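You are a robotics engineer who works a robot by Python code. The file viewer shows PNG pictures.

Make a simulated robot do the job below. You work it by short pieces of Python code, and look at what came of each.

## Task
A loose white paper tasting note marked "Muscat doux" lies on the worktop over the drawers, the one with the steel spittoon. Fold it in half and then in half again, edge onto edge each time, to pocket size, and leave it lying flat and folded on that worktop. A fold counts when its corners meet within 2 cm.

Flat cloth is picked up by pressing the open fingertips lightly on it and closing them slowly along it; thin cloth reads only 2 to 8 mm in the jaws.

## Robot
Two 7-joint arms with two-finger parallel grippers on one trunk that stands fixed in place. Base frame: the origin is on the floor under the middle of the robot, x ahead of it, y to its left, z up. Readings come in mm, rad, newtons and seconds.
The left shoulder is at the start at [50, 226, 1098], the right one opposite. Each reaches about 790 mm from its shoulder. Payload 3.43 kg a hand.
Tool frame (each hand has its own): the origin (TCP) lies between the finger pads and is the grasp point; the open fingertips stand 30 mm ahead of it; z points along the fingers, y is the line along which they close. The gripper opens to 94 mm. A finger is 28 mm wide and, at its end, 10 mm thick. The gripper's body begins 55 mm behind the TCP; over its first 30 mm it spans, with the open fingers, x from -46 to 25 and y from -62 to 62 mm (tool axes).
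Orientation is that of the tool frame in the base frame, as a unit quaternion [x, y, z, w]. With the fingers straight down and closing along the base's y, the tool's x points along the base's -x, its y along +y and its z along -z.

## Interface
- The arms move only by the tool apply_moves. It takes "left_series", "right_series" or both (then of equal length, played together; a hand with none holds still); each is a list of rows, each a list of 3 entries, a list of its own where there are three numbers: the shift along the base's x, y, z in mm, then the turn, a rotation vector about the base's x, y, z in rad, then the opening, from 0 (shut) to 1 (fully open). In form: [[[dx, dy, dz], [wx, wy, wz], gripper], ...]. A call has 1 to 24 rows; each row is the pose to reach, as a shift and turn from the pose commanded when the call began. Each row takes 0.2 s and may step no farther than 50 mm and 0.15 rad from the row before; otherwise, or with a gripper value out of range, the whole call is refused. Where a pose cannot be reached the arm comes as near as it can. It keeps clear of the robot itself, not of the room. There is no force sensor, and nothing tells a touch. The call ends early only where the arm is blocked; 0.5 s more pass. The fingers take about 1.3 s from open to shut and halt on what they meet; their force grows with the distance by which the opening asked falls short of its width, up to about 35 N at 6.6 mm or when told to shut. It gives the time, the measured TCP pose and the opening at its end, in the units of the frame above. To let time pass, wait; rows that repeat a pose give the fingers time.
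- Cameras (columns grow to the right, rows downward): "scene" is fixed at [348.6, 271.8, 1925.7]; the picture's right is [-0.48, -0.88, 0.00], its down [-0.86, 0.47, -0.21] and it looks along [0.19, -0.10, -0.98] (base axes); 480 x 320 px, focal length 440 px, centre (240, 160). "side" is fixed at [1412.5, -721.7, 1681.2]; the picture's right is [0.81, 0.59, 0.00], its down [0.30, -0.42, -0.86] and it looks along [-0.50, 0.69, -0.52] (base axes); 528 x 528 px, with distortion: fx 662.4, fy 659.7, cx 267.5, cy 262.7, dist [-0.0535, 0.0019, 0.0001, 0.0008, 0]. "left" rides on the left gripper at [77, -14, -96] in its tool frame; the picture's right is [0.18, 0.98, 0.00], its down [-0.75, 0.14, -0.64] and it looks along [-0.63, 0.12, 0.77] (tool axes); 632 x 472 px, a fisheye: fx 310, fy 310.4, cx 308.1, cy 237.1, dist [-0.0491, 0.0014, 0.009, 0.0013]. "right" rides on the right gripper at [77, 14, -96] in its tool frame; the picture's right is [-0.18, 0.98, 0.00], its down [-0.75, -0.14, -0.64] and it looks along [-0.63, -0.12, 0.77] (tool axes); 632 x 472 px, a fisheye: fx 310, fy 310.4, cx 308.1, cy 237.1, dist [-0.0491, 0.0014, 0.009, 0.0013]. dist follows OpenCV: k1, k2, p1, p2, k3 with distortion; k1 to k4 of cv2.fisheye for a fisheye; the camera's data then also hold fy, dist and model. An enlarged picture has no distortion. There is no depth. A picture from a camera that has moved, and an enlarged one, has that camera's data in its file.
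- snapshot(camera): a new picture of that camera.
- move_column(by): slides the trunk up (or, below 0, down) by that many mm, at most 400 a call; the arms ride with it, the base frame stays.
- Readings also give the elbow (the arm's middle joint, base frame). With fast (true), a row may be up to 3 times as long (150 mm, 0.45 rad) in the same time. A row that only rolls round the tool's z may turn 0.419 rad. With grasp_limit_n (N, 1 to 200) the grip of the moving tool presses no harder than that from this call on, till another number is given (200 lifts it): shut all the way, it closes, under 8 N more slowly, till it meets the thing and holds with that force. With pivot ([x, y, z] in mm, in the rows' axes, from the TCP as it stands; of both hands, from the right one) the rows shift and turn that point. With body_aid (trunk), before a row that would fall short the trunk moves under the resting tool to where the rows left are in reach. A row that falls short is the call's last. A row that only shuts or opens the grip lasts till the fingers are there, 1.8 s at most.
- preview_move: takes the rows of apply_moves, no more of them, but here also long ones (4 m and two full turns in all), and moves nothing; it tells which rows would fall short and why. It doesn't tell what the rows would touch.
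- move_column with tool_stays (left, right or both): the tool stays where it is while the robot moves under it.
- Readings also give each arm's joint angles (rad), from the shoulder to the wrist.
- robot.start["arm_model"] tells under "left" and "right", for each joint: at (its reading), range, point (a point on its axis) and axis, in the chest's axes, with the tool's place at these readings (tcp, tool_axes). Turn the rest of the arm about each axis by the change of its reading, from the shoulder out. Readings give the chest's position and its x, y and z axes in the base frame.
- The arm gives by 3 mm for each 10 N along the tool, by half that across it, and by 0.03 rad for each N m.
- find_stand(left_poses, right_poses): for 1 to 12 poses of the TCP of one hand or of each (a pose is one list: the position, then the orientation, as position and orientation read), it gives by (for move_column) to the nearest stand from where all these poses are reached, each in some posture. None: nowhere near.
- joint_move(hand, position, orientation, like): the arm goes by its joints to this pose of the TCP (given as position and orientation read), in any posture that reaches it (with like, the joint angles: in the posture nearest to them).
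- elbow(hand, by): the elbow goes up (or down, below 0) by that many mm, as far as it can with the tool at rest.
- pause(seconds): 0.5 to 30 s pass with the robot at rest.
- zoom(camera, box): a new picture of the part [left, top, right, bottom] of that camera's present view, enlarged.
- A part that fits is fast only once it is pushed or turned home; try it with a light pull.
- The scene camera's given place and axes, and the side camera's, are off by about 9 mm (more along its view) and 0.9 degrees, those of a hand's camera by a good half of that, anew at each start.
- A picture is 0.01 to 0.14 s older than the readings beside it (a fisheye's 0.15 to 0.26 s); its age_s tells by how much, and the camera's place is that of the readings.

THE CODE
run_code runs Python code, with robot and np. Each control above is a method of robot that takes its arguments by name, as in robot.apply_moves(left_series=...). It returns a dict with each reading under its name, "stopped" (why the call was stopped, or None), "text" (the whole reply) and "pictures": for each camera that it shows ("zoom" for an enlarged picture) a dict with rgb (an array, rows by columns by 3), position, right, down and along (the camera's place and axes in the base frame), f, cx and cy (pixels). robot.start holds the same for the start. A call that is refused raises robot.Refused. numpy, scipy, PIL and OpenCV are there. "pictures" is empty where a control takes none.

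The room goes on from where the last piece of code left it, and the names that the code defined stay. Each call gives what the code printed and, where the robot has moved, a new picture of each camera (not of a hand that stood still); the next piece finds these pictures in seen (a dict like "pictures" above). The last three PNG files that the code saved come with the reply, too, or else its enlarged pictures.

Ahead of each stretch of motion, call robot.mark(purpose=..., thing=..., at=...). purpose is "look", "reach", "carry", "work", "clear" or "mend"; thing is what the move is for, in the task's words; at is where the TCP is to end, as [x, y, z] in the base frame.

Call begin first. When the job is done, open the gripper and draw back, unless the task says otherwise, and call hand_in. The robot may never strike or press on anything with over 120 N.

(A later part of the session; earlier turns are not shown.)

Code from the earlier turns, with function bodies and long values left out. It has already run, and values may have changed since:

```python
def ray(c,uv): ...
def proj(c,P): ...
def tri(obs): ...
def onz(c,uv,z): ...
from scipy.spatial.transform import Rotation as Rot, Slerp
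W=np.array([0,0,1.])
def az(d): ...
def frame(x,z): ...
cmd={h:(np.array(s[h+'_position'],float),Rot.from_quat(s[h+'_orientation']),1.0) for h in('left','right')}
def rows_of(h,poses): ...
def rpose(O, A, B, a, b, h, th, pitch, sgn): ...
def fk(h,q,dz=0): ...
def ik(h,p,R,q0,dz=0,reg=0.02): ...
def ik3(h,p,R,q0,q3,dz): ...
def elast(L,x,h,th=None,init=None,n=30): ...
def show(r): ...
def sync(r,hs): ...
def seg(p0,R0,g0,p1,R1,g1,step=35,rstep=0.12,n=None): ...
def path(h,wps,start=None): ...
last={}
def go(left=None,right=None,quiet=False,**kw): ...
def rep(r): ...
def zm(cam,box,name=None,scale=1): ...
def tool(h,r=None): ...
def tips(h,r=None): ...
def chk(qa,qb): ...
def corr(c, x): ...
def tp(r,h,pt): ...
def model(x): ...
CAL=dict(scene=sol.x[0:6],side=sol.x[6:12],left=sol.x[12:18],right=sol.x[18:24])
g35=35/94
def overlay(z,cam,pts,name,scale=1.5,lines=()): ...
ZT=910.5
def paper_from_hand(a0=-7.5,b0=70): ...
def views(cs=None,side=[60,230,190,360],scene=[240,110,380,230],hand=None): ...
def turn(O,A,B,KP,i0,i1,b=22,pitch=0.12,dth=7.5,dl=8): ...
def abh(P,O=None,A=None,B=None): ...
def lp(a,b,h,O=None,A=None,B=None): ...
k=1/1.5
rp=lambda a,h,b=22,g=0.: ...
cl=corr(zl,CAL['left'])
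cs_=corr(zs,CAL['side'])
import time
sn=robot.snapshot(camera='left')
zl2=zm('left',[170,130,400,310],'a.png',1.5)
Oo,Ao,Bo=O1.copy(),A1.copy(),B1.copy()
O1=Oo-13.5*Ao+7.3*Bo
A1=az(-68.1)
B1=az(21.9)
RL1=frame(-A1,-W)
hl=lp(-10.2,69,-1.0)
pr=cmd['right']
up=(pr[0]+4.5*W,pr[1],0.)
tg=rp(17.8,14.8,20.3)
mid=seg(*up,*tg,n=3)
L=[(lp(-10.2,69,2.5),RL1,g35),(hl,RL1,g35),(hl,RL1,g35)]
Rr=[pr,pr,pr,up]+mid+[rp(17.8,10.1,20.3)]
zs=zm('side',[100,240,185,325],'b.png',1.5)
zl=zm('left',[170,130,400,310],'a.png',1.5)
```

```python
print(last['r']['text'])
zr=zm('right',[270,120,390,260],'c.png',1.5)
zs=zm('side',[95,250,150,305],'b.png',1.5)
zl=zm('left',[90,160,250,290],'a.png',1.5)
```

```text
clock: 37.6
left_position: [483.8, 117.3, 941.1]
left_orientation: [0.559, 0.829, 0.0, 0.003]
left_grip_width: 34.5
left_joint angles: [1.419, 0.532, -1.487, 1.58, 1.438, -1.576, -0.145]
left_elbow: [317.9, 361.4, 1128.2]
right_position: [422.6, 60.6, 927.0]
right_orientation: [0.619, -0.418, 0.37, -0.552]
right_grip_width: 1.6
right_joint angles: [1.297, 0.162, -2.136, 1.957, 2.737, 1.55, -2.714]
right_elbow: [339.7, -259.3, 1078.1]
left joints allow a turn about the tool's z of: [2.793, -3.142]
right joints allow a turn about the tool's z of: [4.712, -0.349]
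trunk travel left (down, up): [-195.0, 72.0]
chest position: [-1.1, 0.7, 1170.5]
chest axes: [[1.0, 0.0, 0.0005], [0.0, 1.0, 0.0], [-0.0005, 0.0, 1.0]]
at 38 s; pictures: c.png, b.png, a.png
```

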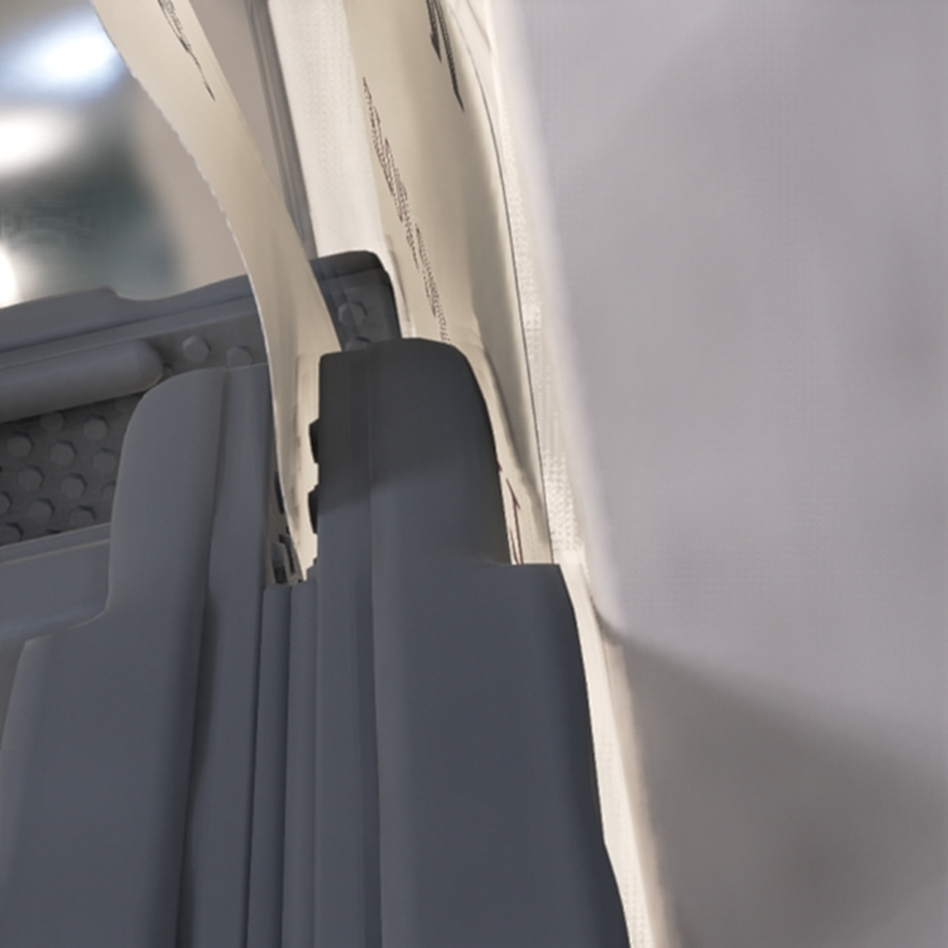

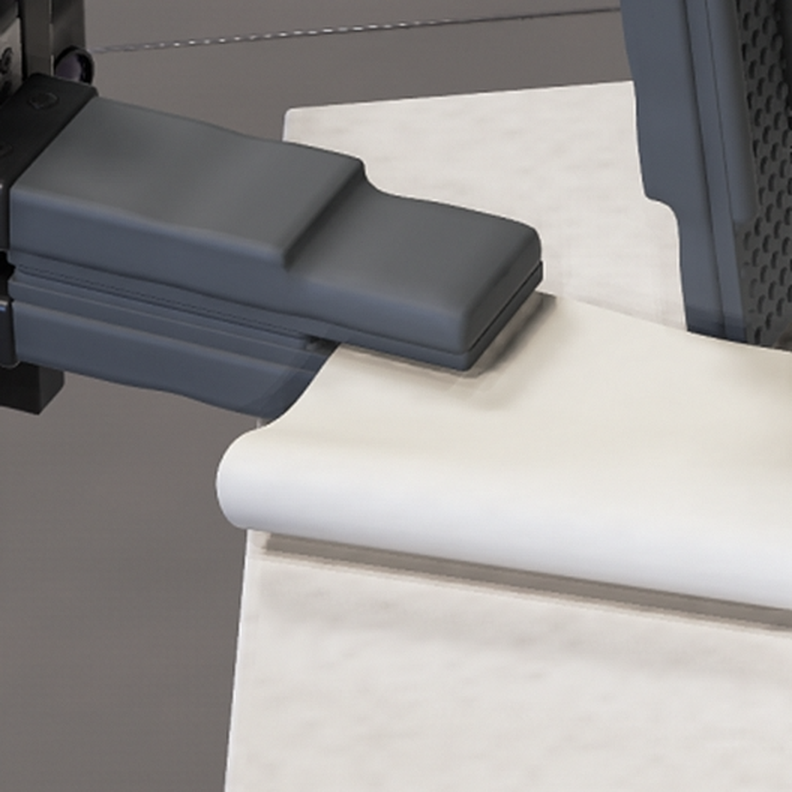

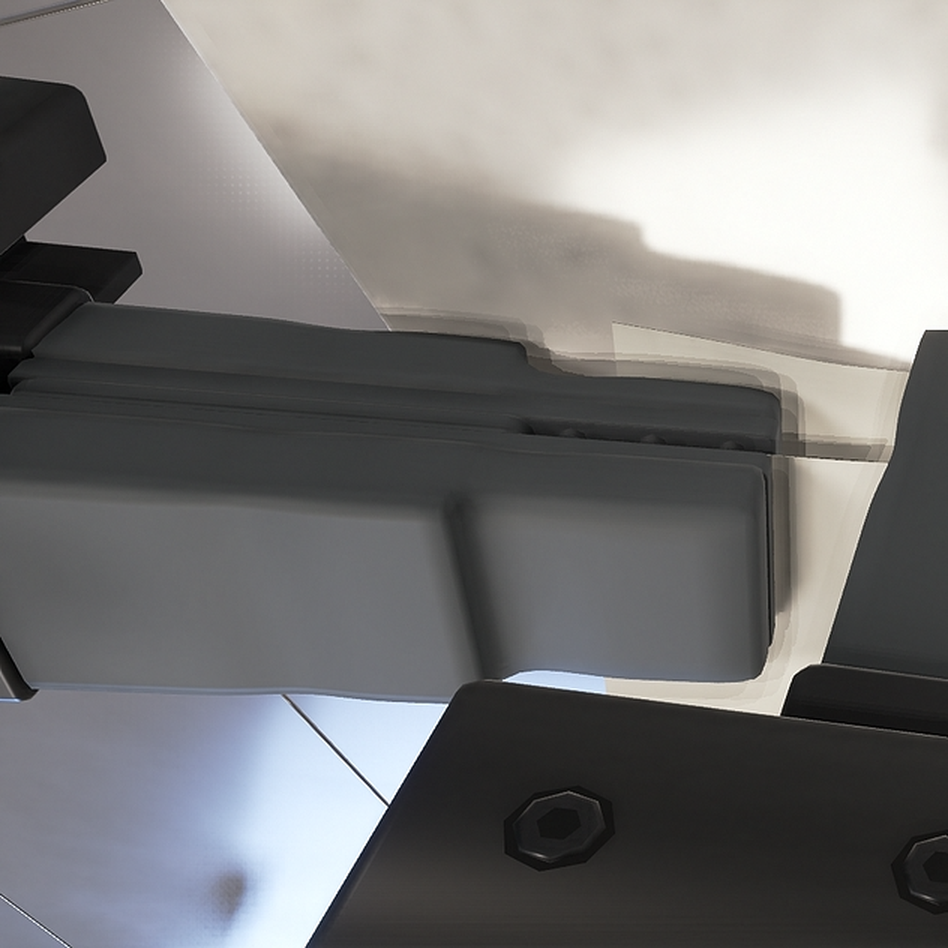

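```python
robot.mark(purpose='work',thing='tasting note, crease of the first fold',at=list(map(float,lp(68,53,3))))
rp=lambda a,h,b=20.3,g=0.,pt=0.15:(*rpose(O1,A1,B1,a,b,h,np.pi,pt,-1),g)
L=[cmd['left'],(lp(-10.7,69,5),RL1,g35),(lp(-13,68,16),RL1,g35),(lp(-9,66,31),RL1,.3),(lp(8,62,42),RL1,.2),(lp(32,58,45),RL1,.1),(lp(55,55,41),RL1,0.02),(lp(67,54,34),RL1,0.02),(lp(68.5,54,30),RL1,0.02)]
r=go(left=L,right=[rp(18.5,10.3)])
zs=zm('side',[95,240,180,325],'b.png',1.3)
zl=zm('left',[180,10,480,230],'a.png',1.5)
print(abh(tips('left'))[[0,1]],abh(tips('right'))[[1,7]])
```

```text
left [498.4  39.  970.8] err [-1.66 -0.2   0.3 ] rot(mrad) [3. 1. 0.] w 2.4 q [ 1.49  0.28 -1.48  1.38  1.49 -1.63 -0.09]
right [422.7  60.9 927.2] err [ 0.08 -1.06  1.92] rot(mrad) [ 4. -5.  3.] w 1.6 q [ 1.31  0.17 -2.12  1.98  2.78  1.54 -2.73]
[[53.99 51.19 30.34]
 [81.99 51.2  30.26]] [[ 5.42 20.07 13.2 ]
 [ 5.41 18.4   1.72]]
at 40 s; pictures: scene, left, side, b.png, a.png
```

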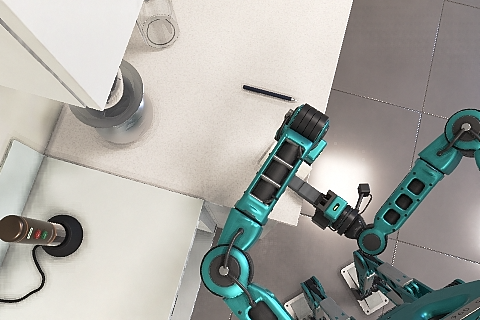

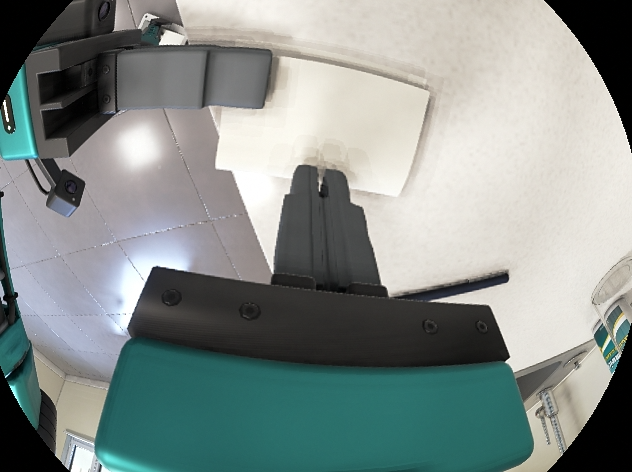

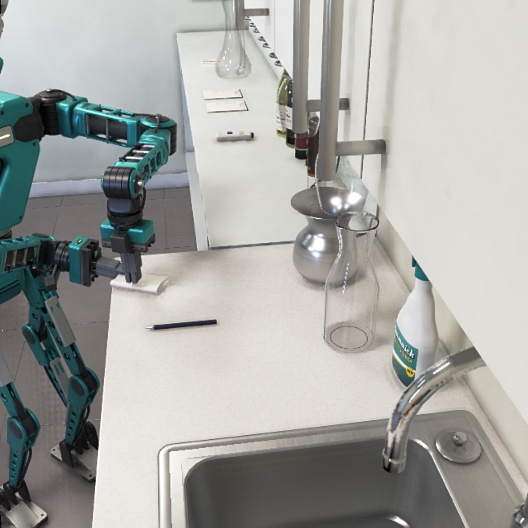

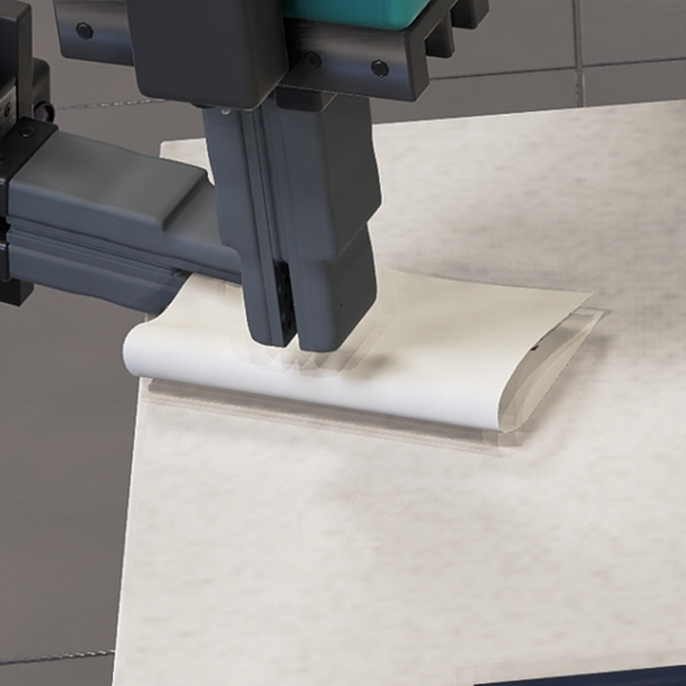

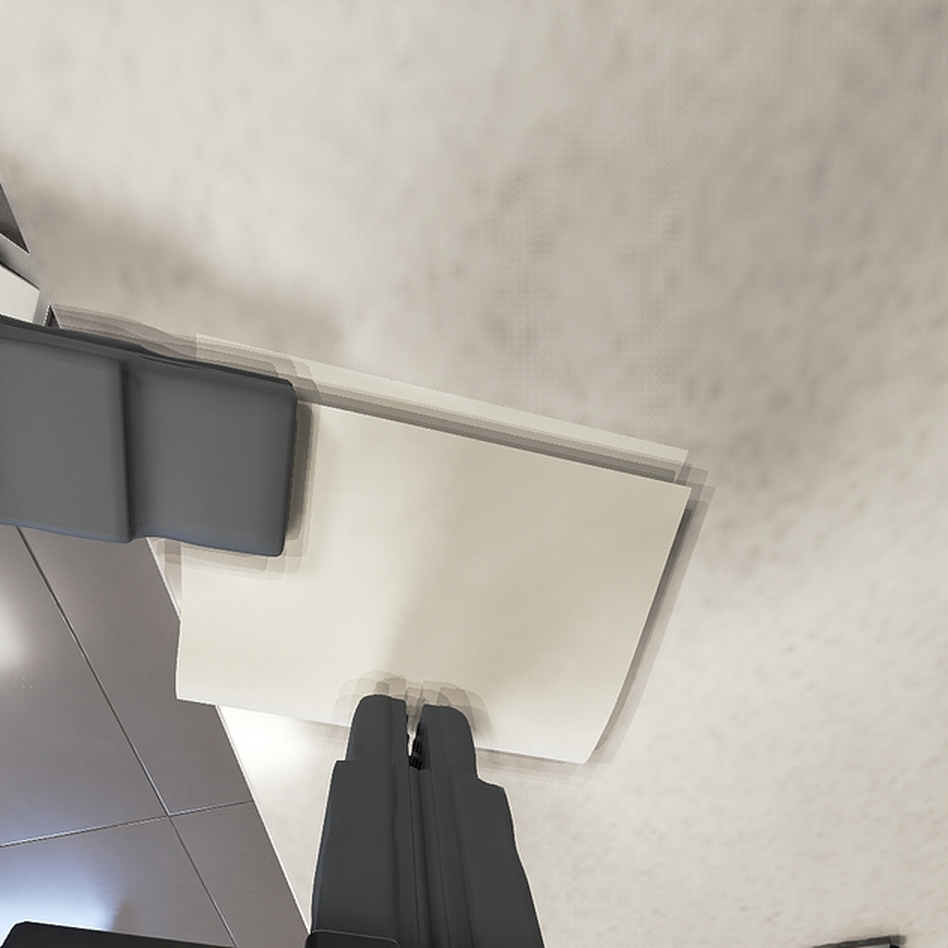

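```python
L=[(lp(68.5,54.5,h),RL1,.02) for h in(23,17,12,8,4.5,1.5,-1.5)]
r=go(left=L)
zs=zm('side',[95,240,180,325],'b.png',1.5)
zl=zm('left',[170,10,490,250],'a.png',1.5)
zr=zm('right',[240,20,400,210],'c.png',1.3)
print(abh(tips('left'))[[0,1]],abh(tips('right'))[[1,7]])
```

```text
left [499.8  39.6 940. ] err [-0.73  0.21  1.  ] rot(mrad) [3. 1. 0.] w 1.9 q [ 1.45  0.27 -1.5   1.36  1.44 -1.58 -0.1 ]
right [422.8  60.8 927.2] err [ 0.18 -1.16  1.92] rot(mrad) [ 4. -5.  3.] w 1.6 q [ 1.31  0.17 -2.12  1.97  2.78  1.54 -2.73]
[[53.95 52.96 -0.46]
 [81.95 52.97 -0.54]] [[ 5.55 20.13 13.2 ]
 [ 5.54 18.46  1.72]]
at 42 s; pictures: scene, left, side, b.png, a.png, c.png
```

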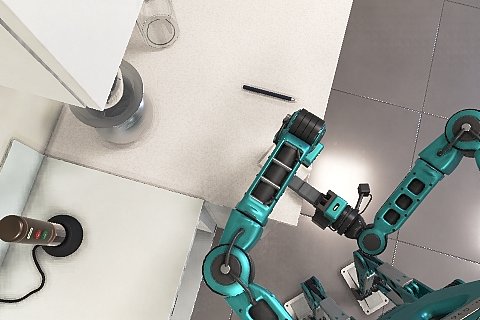

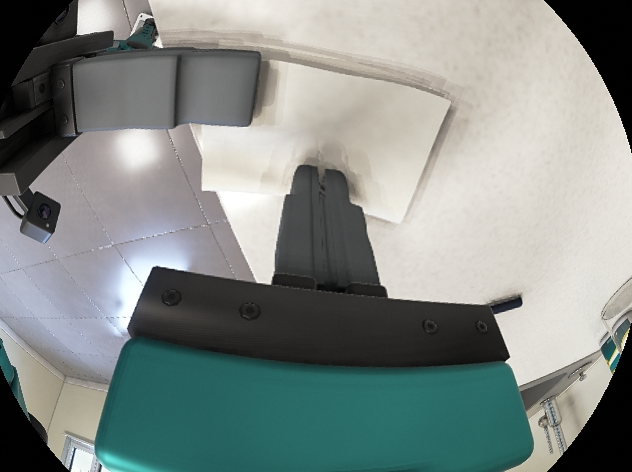

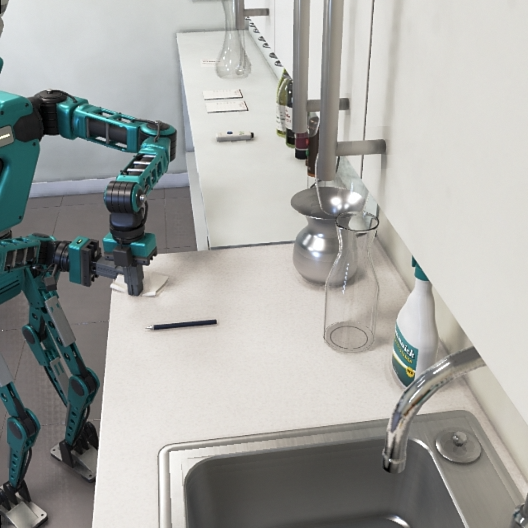

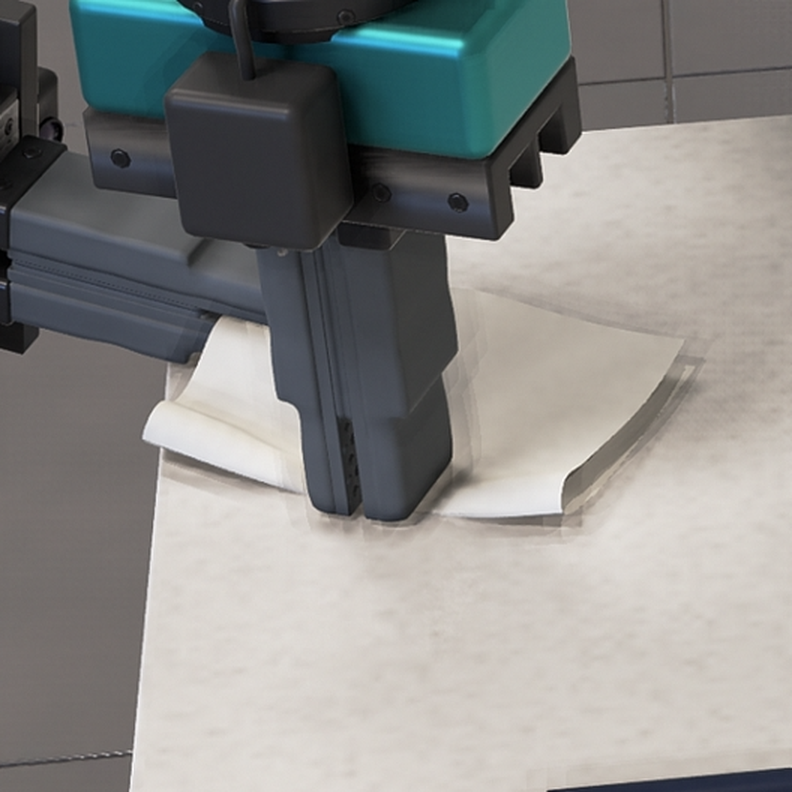

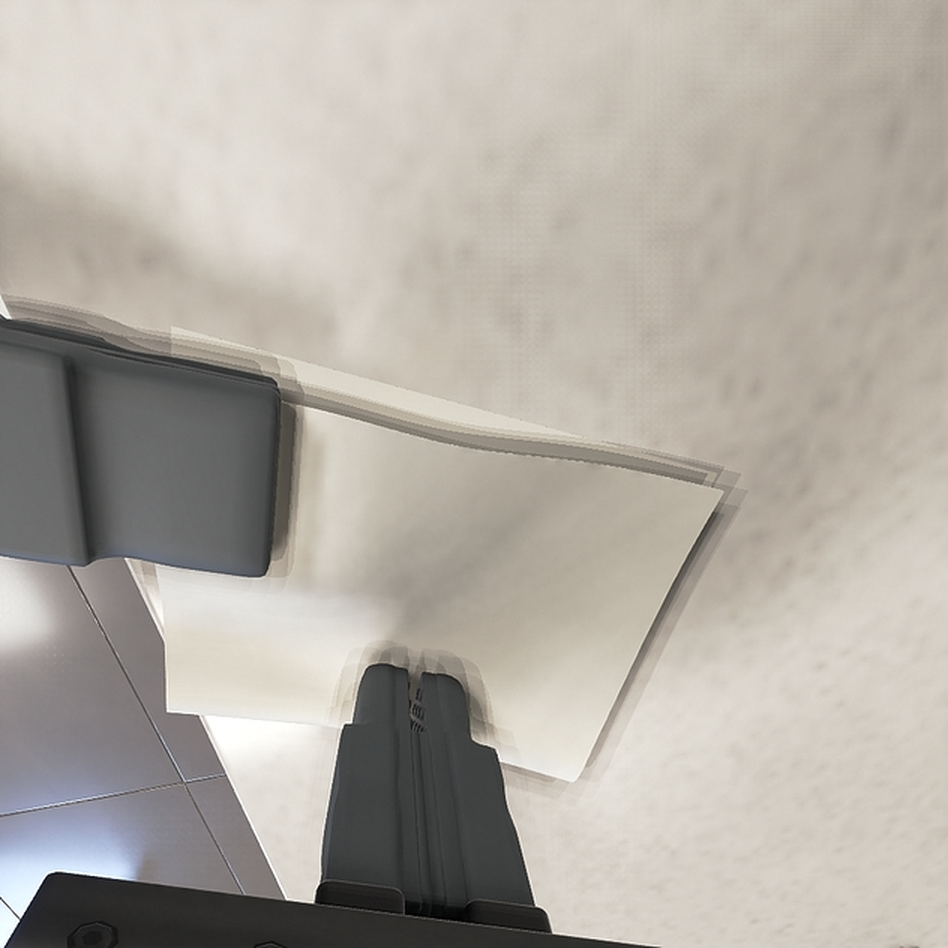

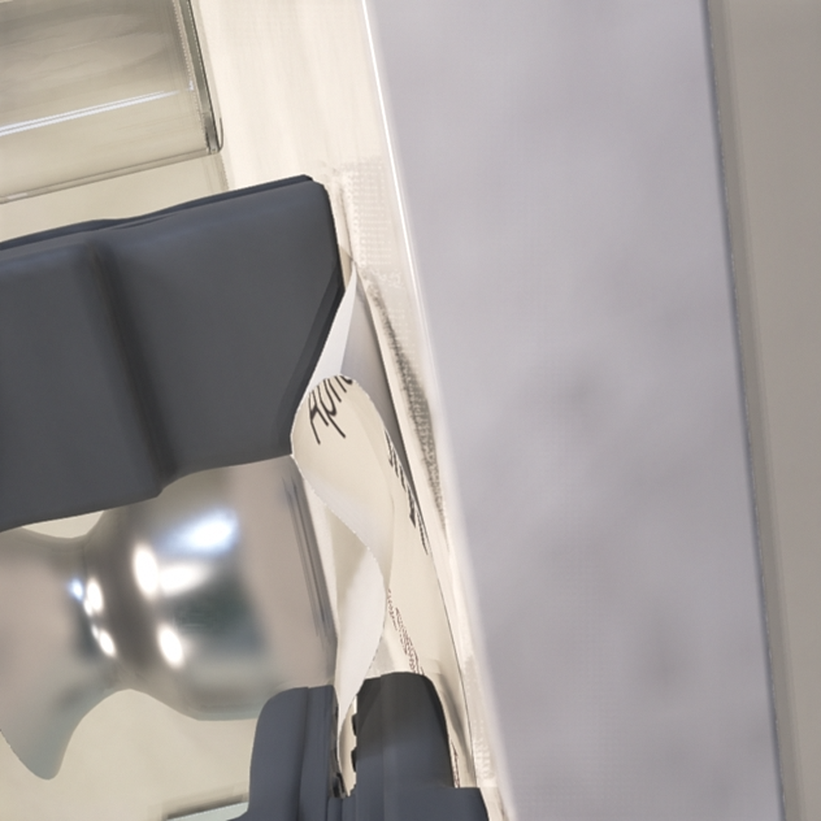

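```python
L=[(lp(68.5,54,-2.3),RL1,w/94) for w in(6,13,20,27,34,41)]
r=go(left=L)
zs=zm('side',[95,240,180,325],'b.png',1.5)
zl=zm('left',[170,10,490,250],'a.png',1.3)
zr=zm('right',[240,20,400,210],'c.png',1.3)
```

```text
left [503.1  39.7 941. ] err [3.04 0.5  2.8 ] rot(mrad) [ 0. -0.  2.] w 40.4 q [ 1.44  0.27 -1.5   1.36  1.45 -1.58 -0.11]
right [420.5  61.9 926.1] err [-2.12 -0.06  0.82] rot(mrad) [ 1. -6.  0.] w 1.6 q [ 1.31  0.17 -2.12  1.98  2.78  1.55 -2.73]
at 44 s; pictures: scene, left, side, b.png, a.png, c.png
```

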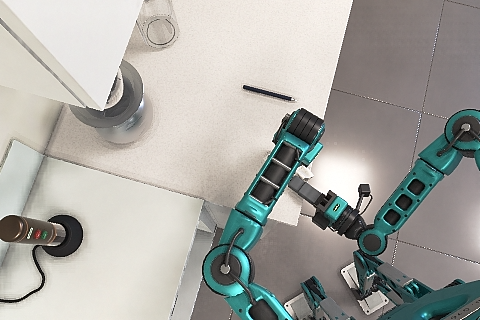

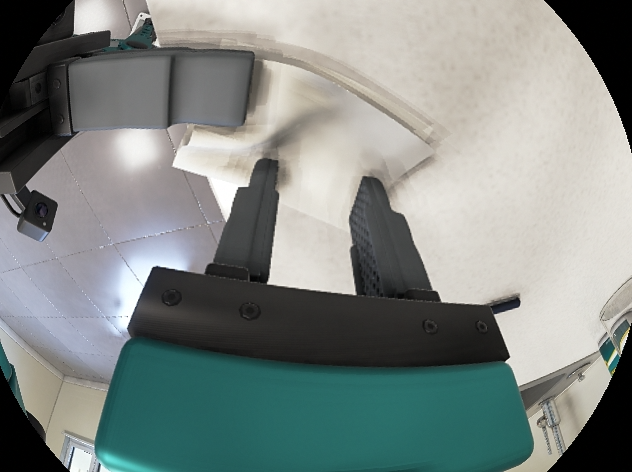

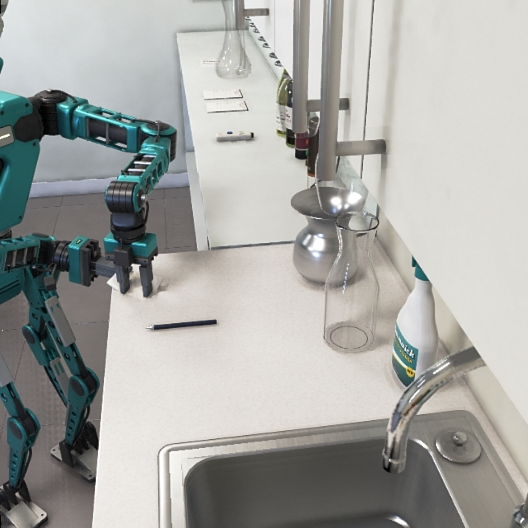

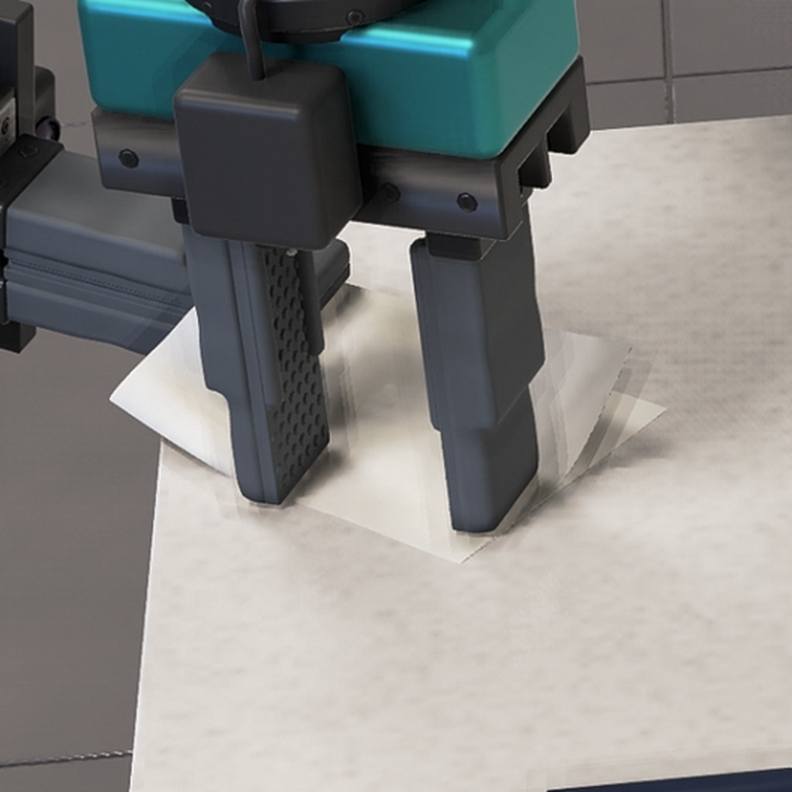

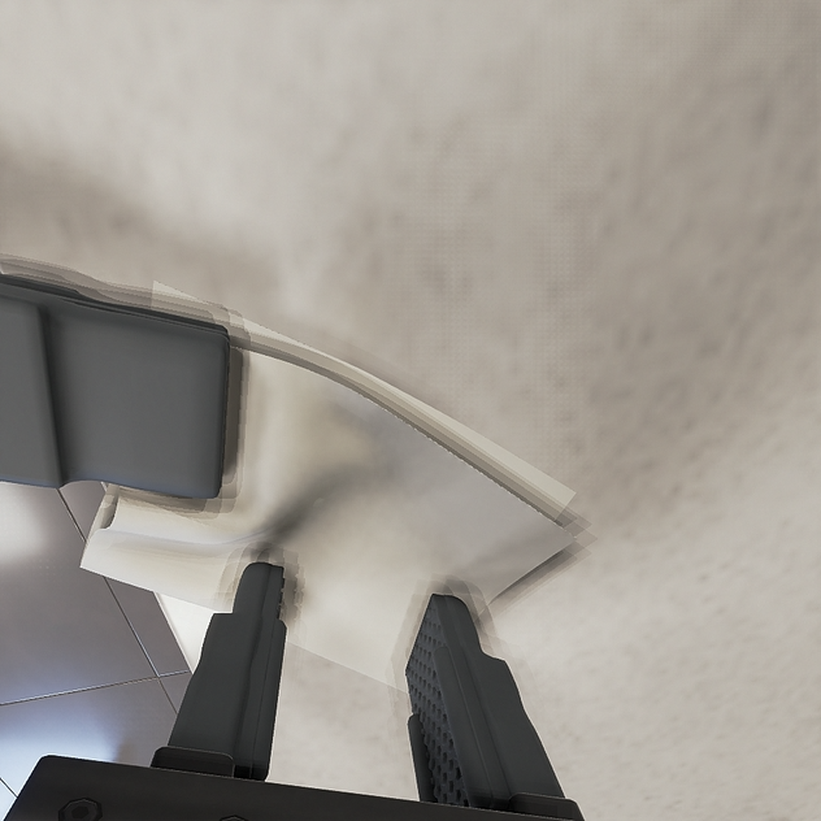

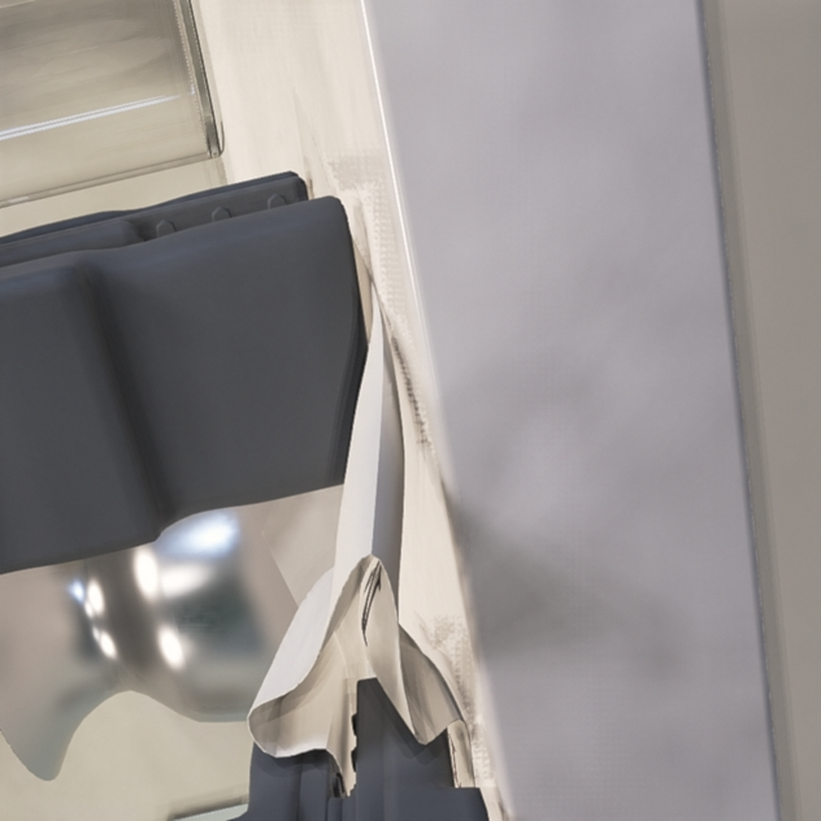

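```python
zl=zm('left',[150,20,460,250],'a.png',1.5)
zs=zm('side',[100,250,175,325],'b.png',1.5)
zc_=zm('scene',[255,125,345,215],'c.png',2)
```

```text
at 44 s; pictures: a.png, b.png, c.png
```

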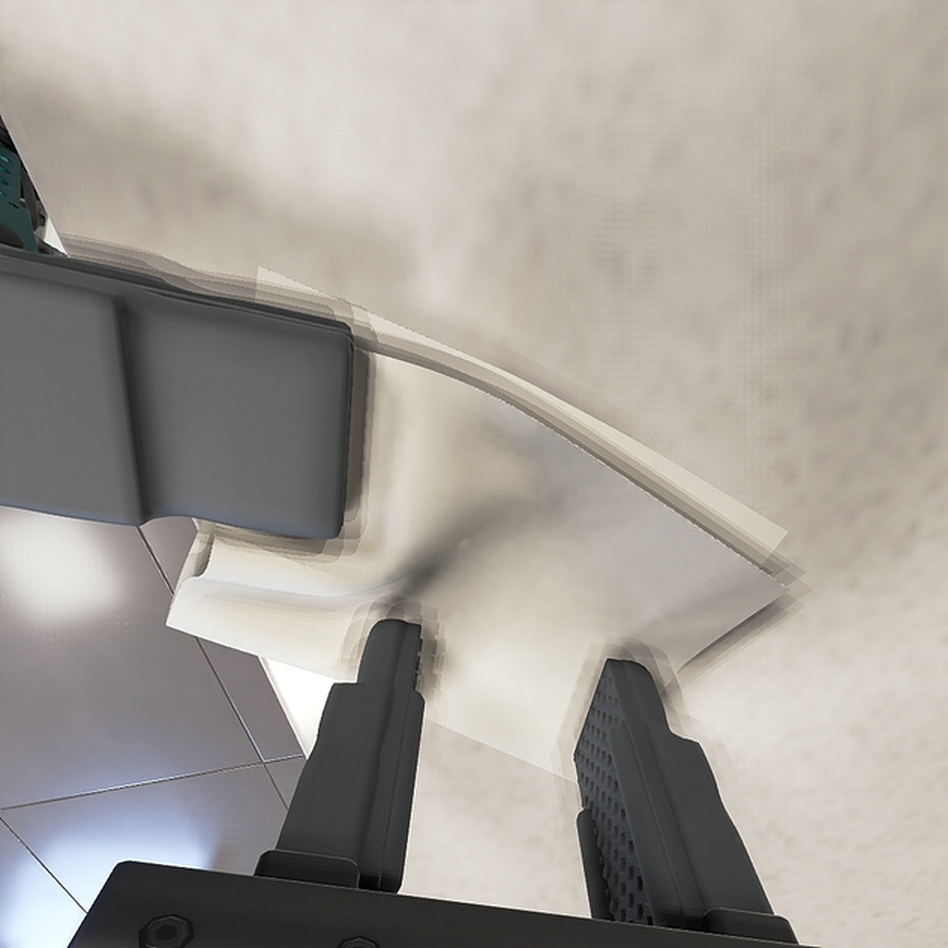

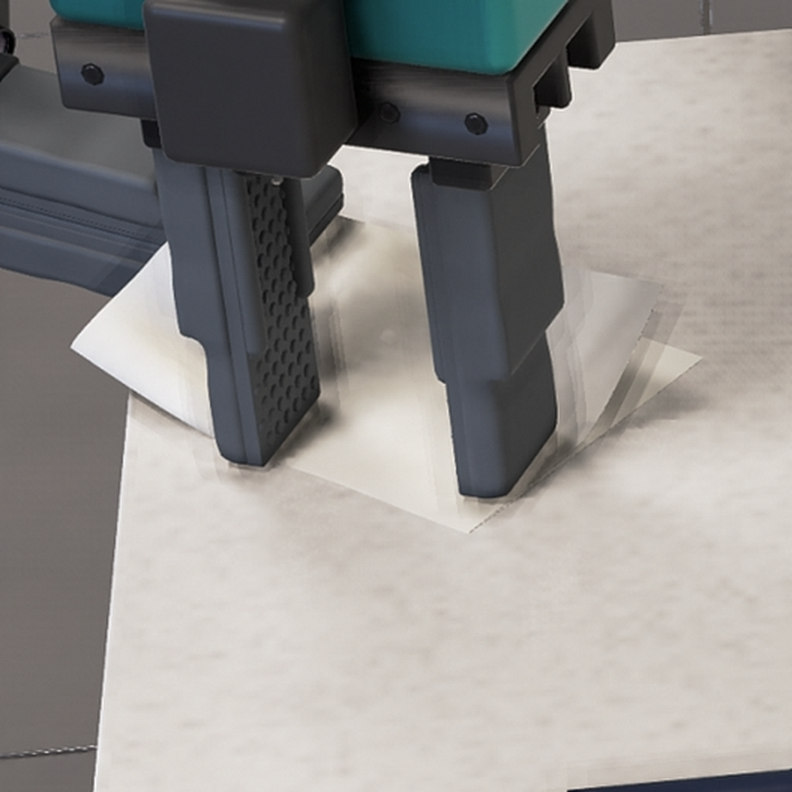

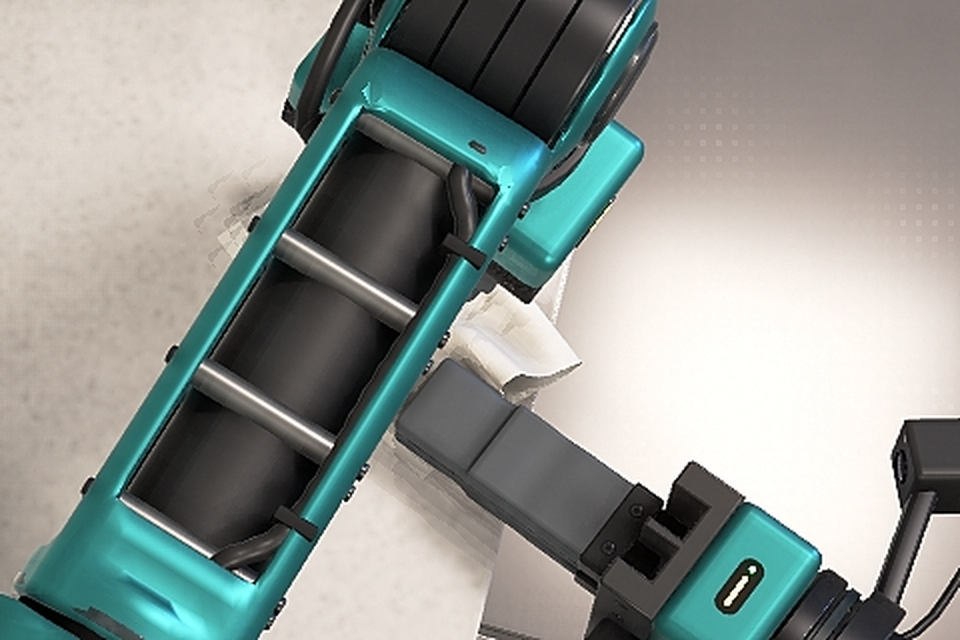

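```python
cl=corr(zl,CAL['left']);cs_=corr(zs,CAL['side']);ZP=909.5
P1=abh(tri([(cl,np.array((790,533))*k),(cs_,np.array((703,357))*k)])[0]);P1b=abh(tri([(cl,np.array((793,590))*k),(cs_,np.array((663,285))*k)])[0])
P2=abh(onz(cs_,np.array((471,532))*k,ZP));P3=abh(onz(cs_,np.array((290,468))*k,ZP))
print(P1,P1b,P2,P3,abh(onz(cl,np.array((425,718))*k,ZP)),abh(onz(cl,np.array((578,781))*k,ZP)),abh(onz(cl,np.array((259,266))*k,ZP)))
d=P2[:2]-P1[:2];ang=np.arctan2(d[1],d[0]);print(np.degrees(ang),np.linalg.norm(d),np.degrees(np.arctan2(*(P2-P3)[:2])))
print(abh(tips('left'))[[0,1,4,5]])
```

```text
[ 22.3  105.1   -0.68] [ 26.97 100.36  18.97] [92.69 84.25 -1.  ] [80.46 40.05 -1.  ] [80.47 39.97 -1.  ] [92.05 82.06 -1.  ] [ 0.12  1.96 -1.  ]
-16.496216564181413 73.41534104041975 15.470705825537706
[[55.21 36.77  0.5 ]
 [83.21 36.83  0.5 ]
 [55.13 77.17  0.5 ]
 [83.13 77.23  0.5 ]]
at 44 s; pictures: none, as the robot has not moved
```

```python
th=np.radians(-16);M=np.array([[np.cos(th),-np.sin(th)],[np.sin(th),np.cos(th)]])
c=np.linalg.solve(np.eye(2)-M,P1[:2]-M@np.array([-0.5,104.5]));print('pivot',c)
Cw=O1+c[0]*A1+c[1]*B1
p0=lp(68.5,56,-1.5)
L=[]
for t in np.linspace(0,15,7)[1:]:
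    Q=Rot.from_rotvec(W*np.radians(t));L.append((Cw+Q.apply(p0-Cw),Q*RL1,41/94))
robot.mark(purpose='mend',thing='tasting note, buckle',at=list(map(float,L[-1][0])))
r=go(left=L)
zs=zm('side',[95,240,180,325],'b.png',1.5)
zl=zm('left',[150,10,480,270],'a.png',1.4)
zr=zm('right',[240,20,400,210],'c.png',1.3)
```

```text
pivot [13.03 23.69]
left [509.1  53.7 941.3] err [-1.3  -0.71  2.3 ] rot(mrad) [-1. -2. -1.] w 41.0 q [ 1.45  0.3  -1.5   1.35  1.45 -1.57  0.11]
right [422.2  61.8 927.9] err [-0.42 -0.16  2.62] rot(mrad) [ 3. -6.  8.] w 1.6 q [ 1.31  0.17 -2.12  1.97  2.78  1.54 -2.73]
at 46 s; pictures: scene, left, side, b.png, a.png, c.png
```

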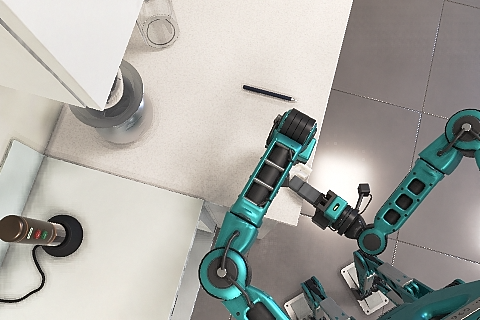

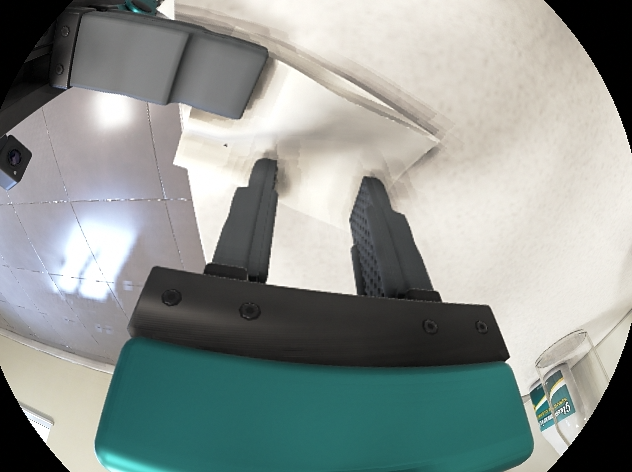

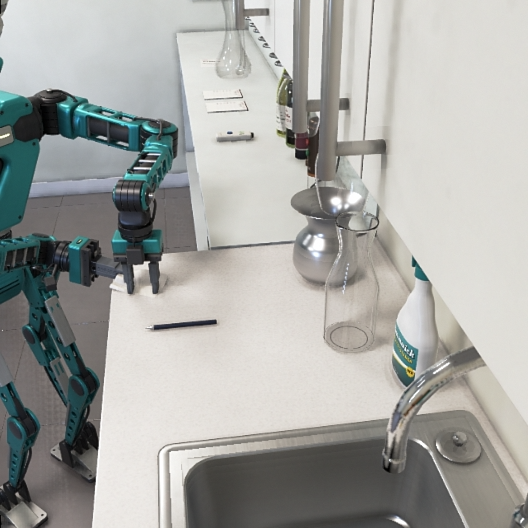

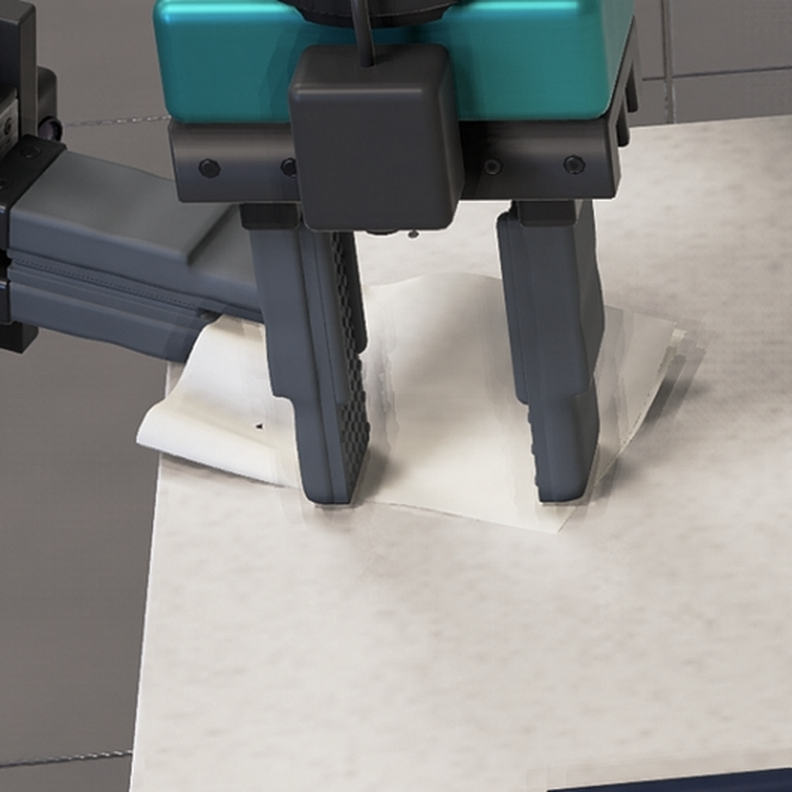

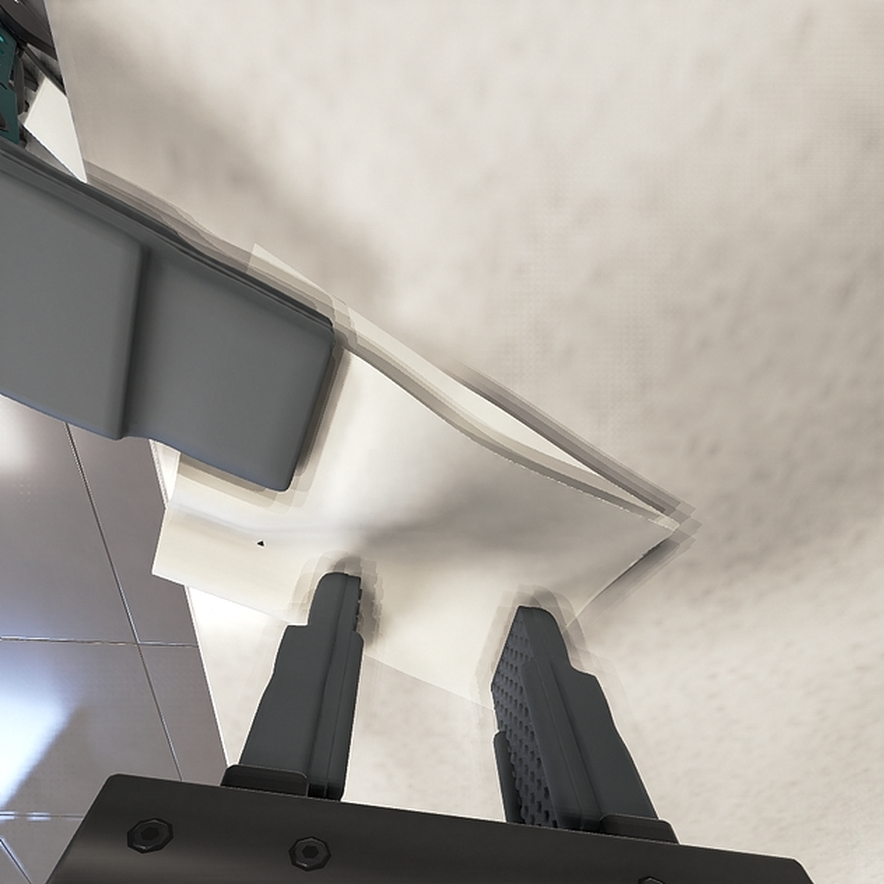

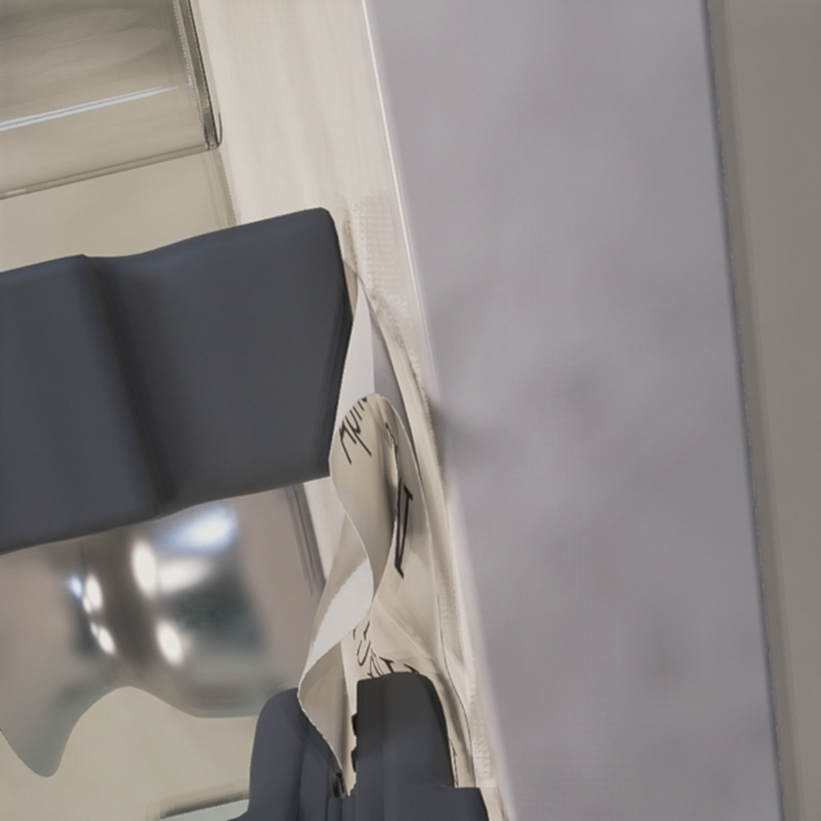

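```python
p,R,g=cmd['left']
Qh=Rot.from_rotvec(W*np.radians(8))
L=[(p+6*W,R,g),(p+16*W,R,g)]+seg(p+16*W,R,g,lp(68,40,30),RL1,20/94,n=4)+[(lp(68.5,34,29),RL1,14/94)]
robot.mark(purpose='work',thing='tasting note, crease of the first fold',at=list(map(float,lp(68,24,0))))
r=go(left=L)
zs=zm('side',[95,240,180,325],'b.png',1.5)
zl=zm('left',[200,10,500,250],'a.png',1.5)
zr=zm('right',[240,20,400,210],'c.png',1.3)
```

```text
left [480.8  32.  969.1] err [-0.71  0.25 -0.4 ] rot(mrad) [-2. -6.  2.] w 13.3 q [ 1.48  0.29 -1.48  1.46  1.48 -1.63 -0.02]
right [422.2  61.7 927.9] err [-0.42 -0.26  2.62] rot(mrad) [ 3. -4.  6.] w 1.6 q [ 1.31  0.17 -2.12  1.98  2.78  1.54 -2.73]
at 47 s; pictures: scene, left, side, b.png, a.png, c.png
```

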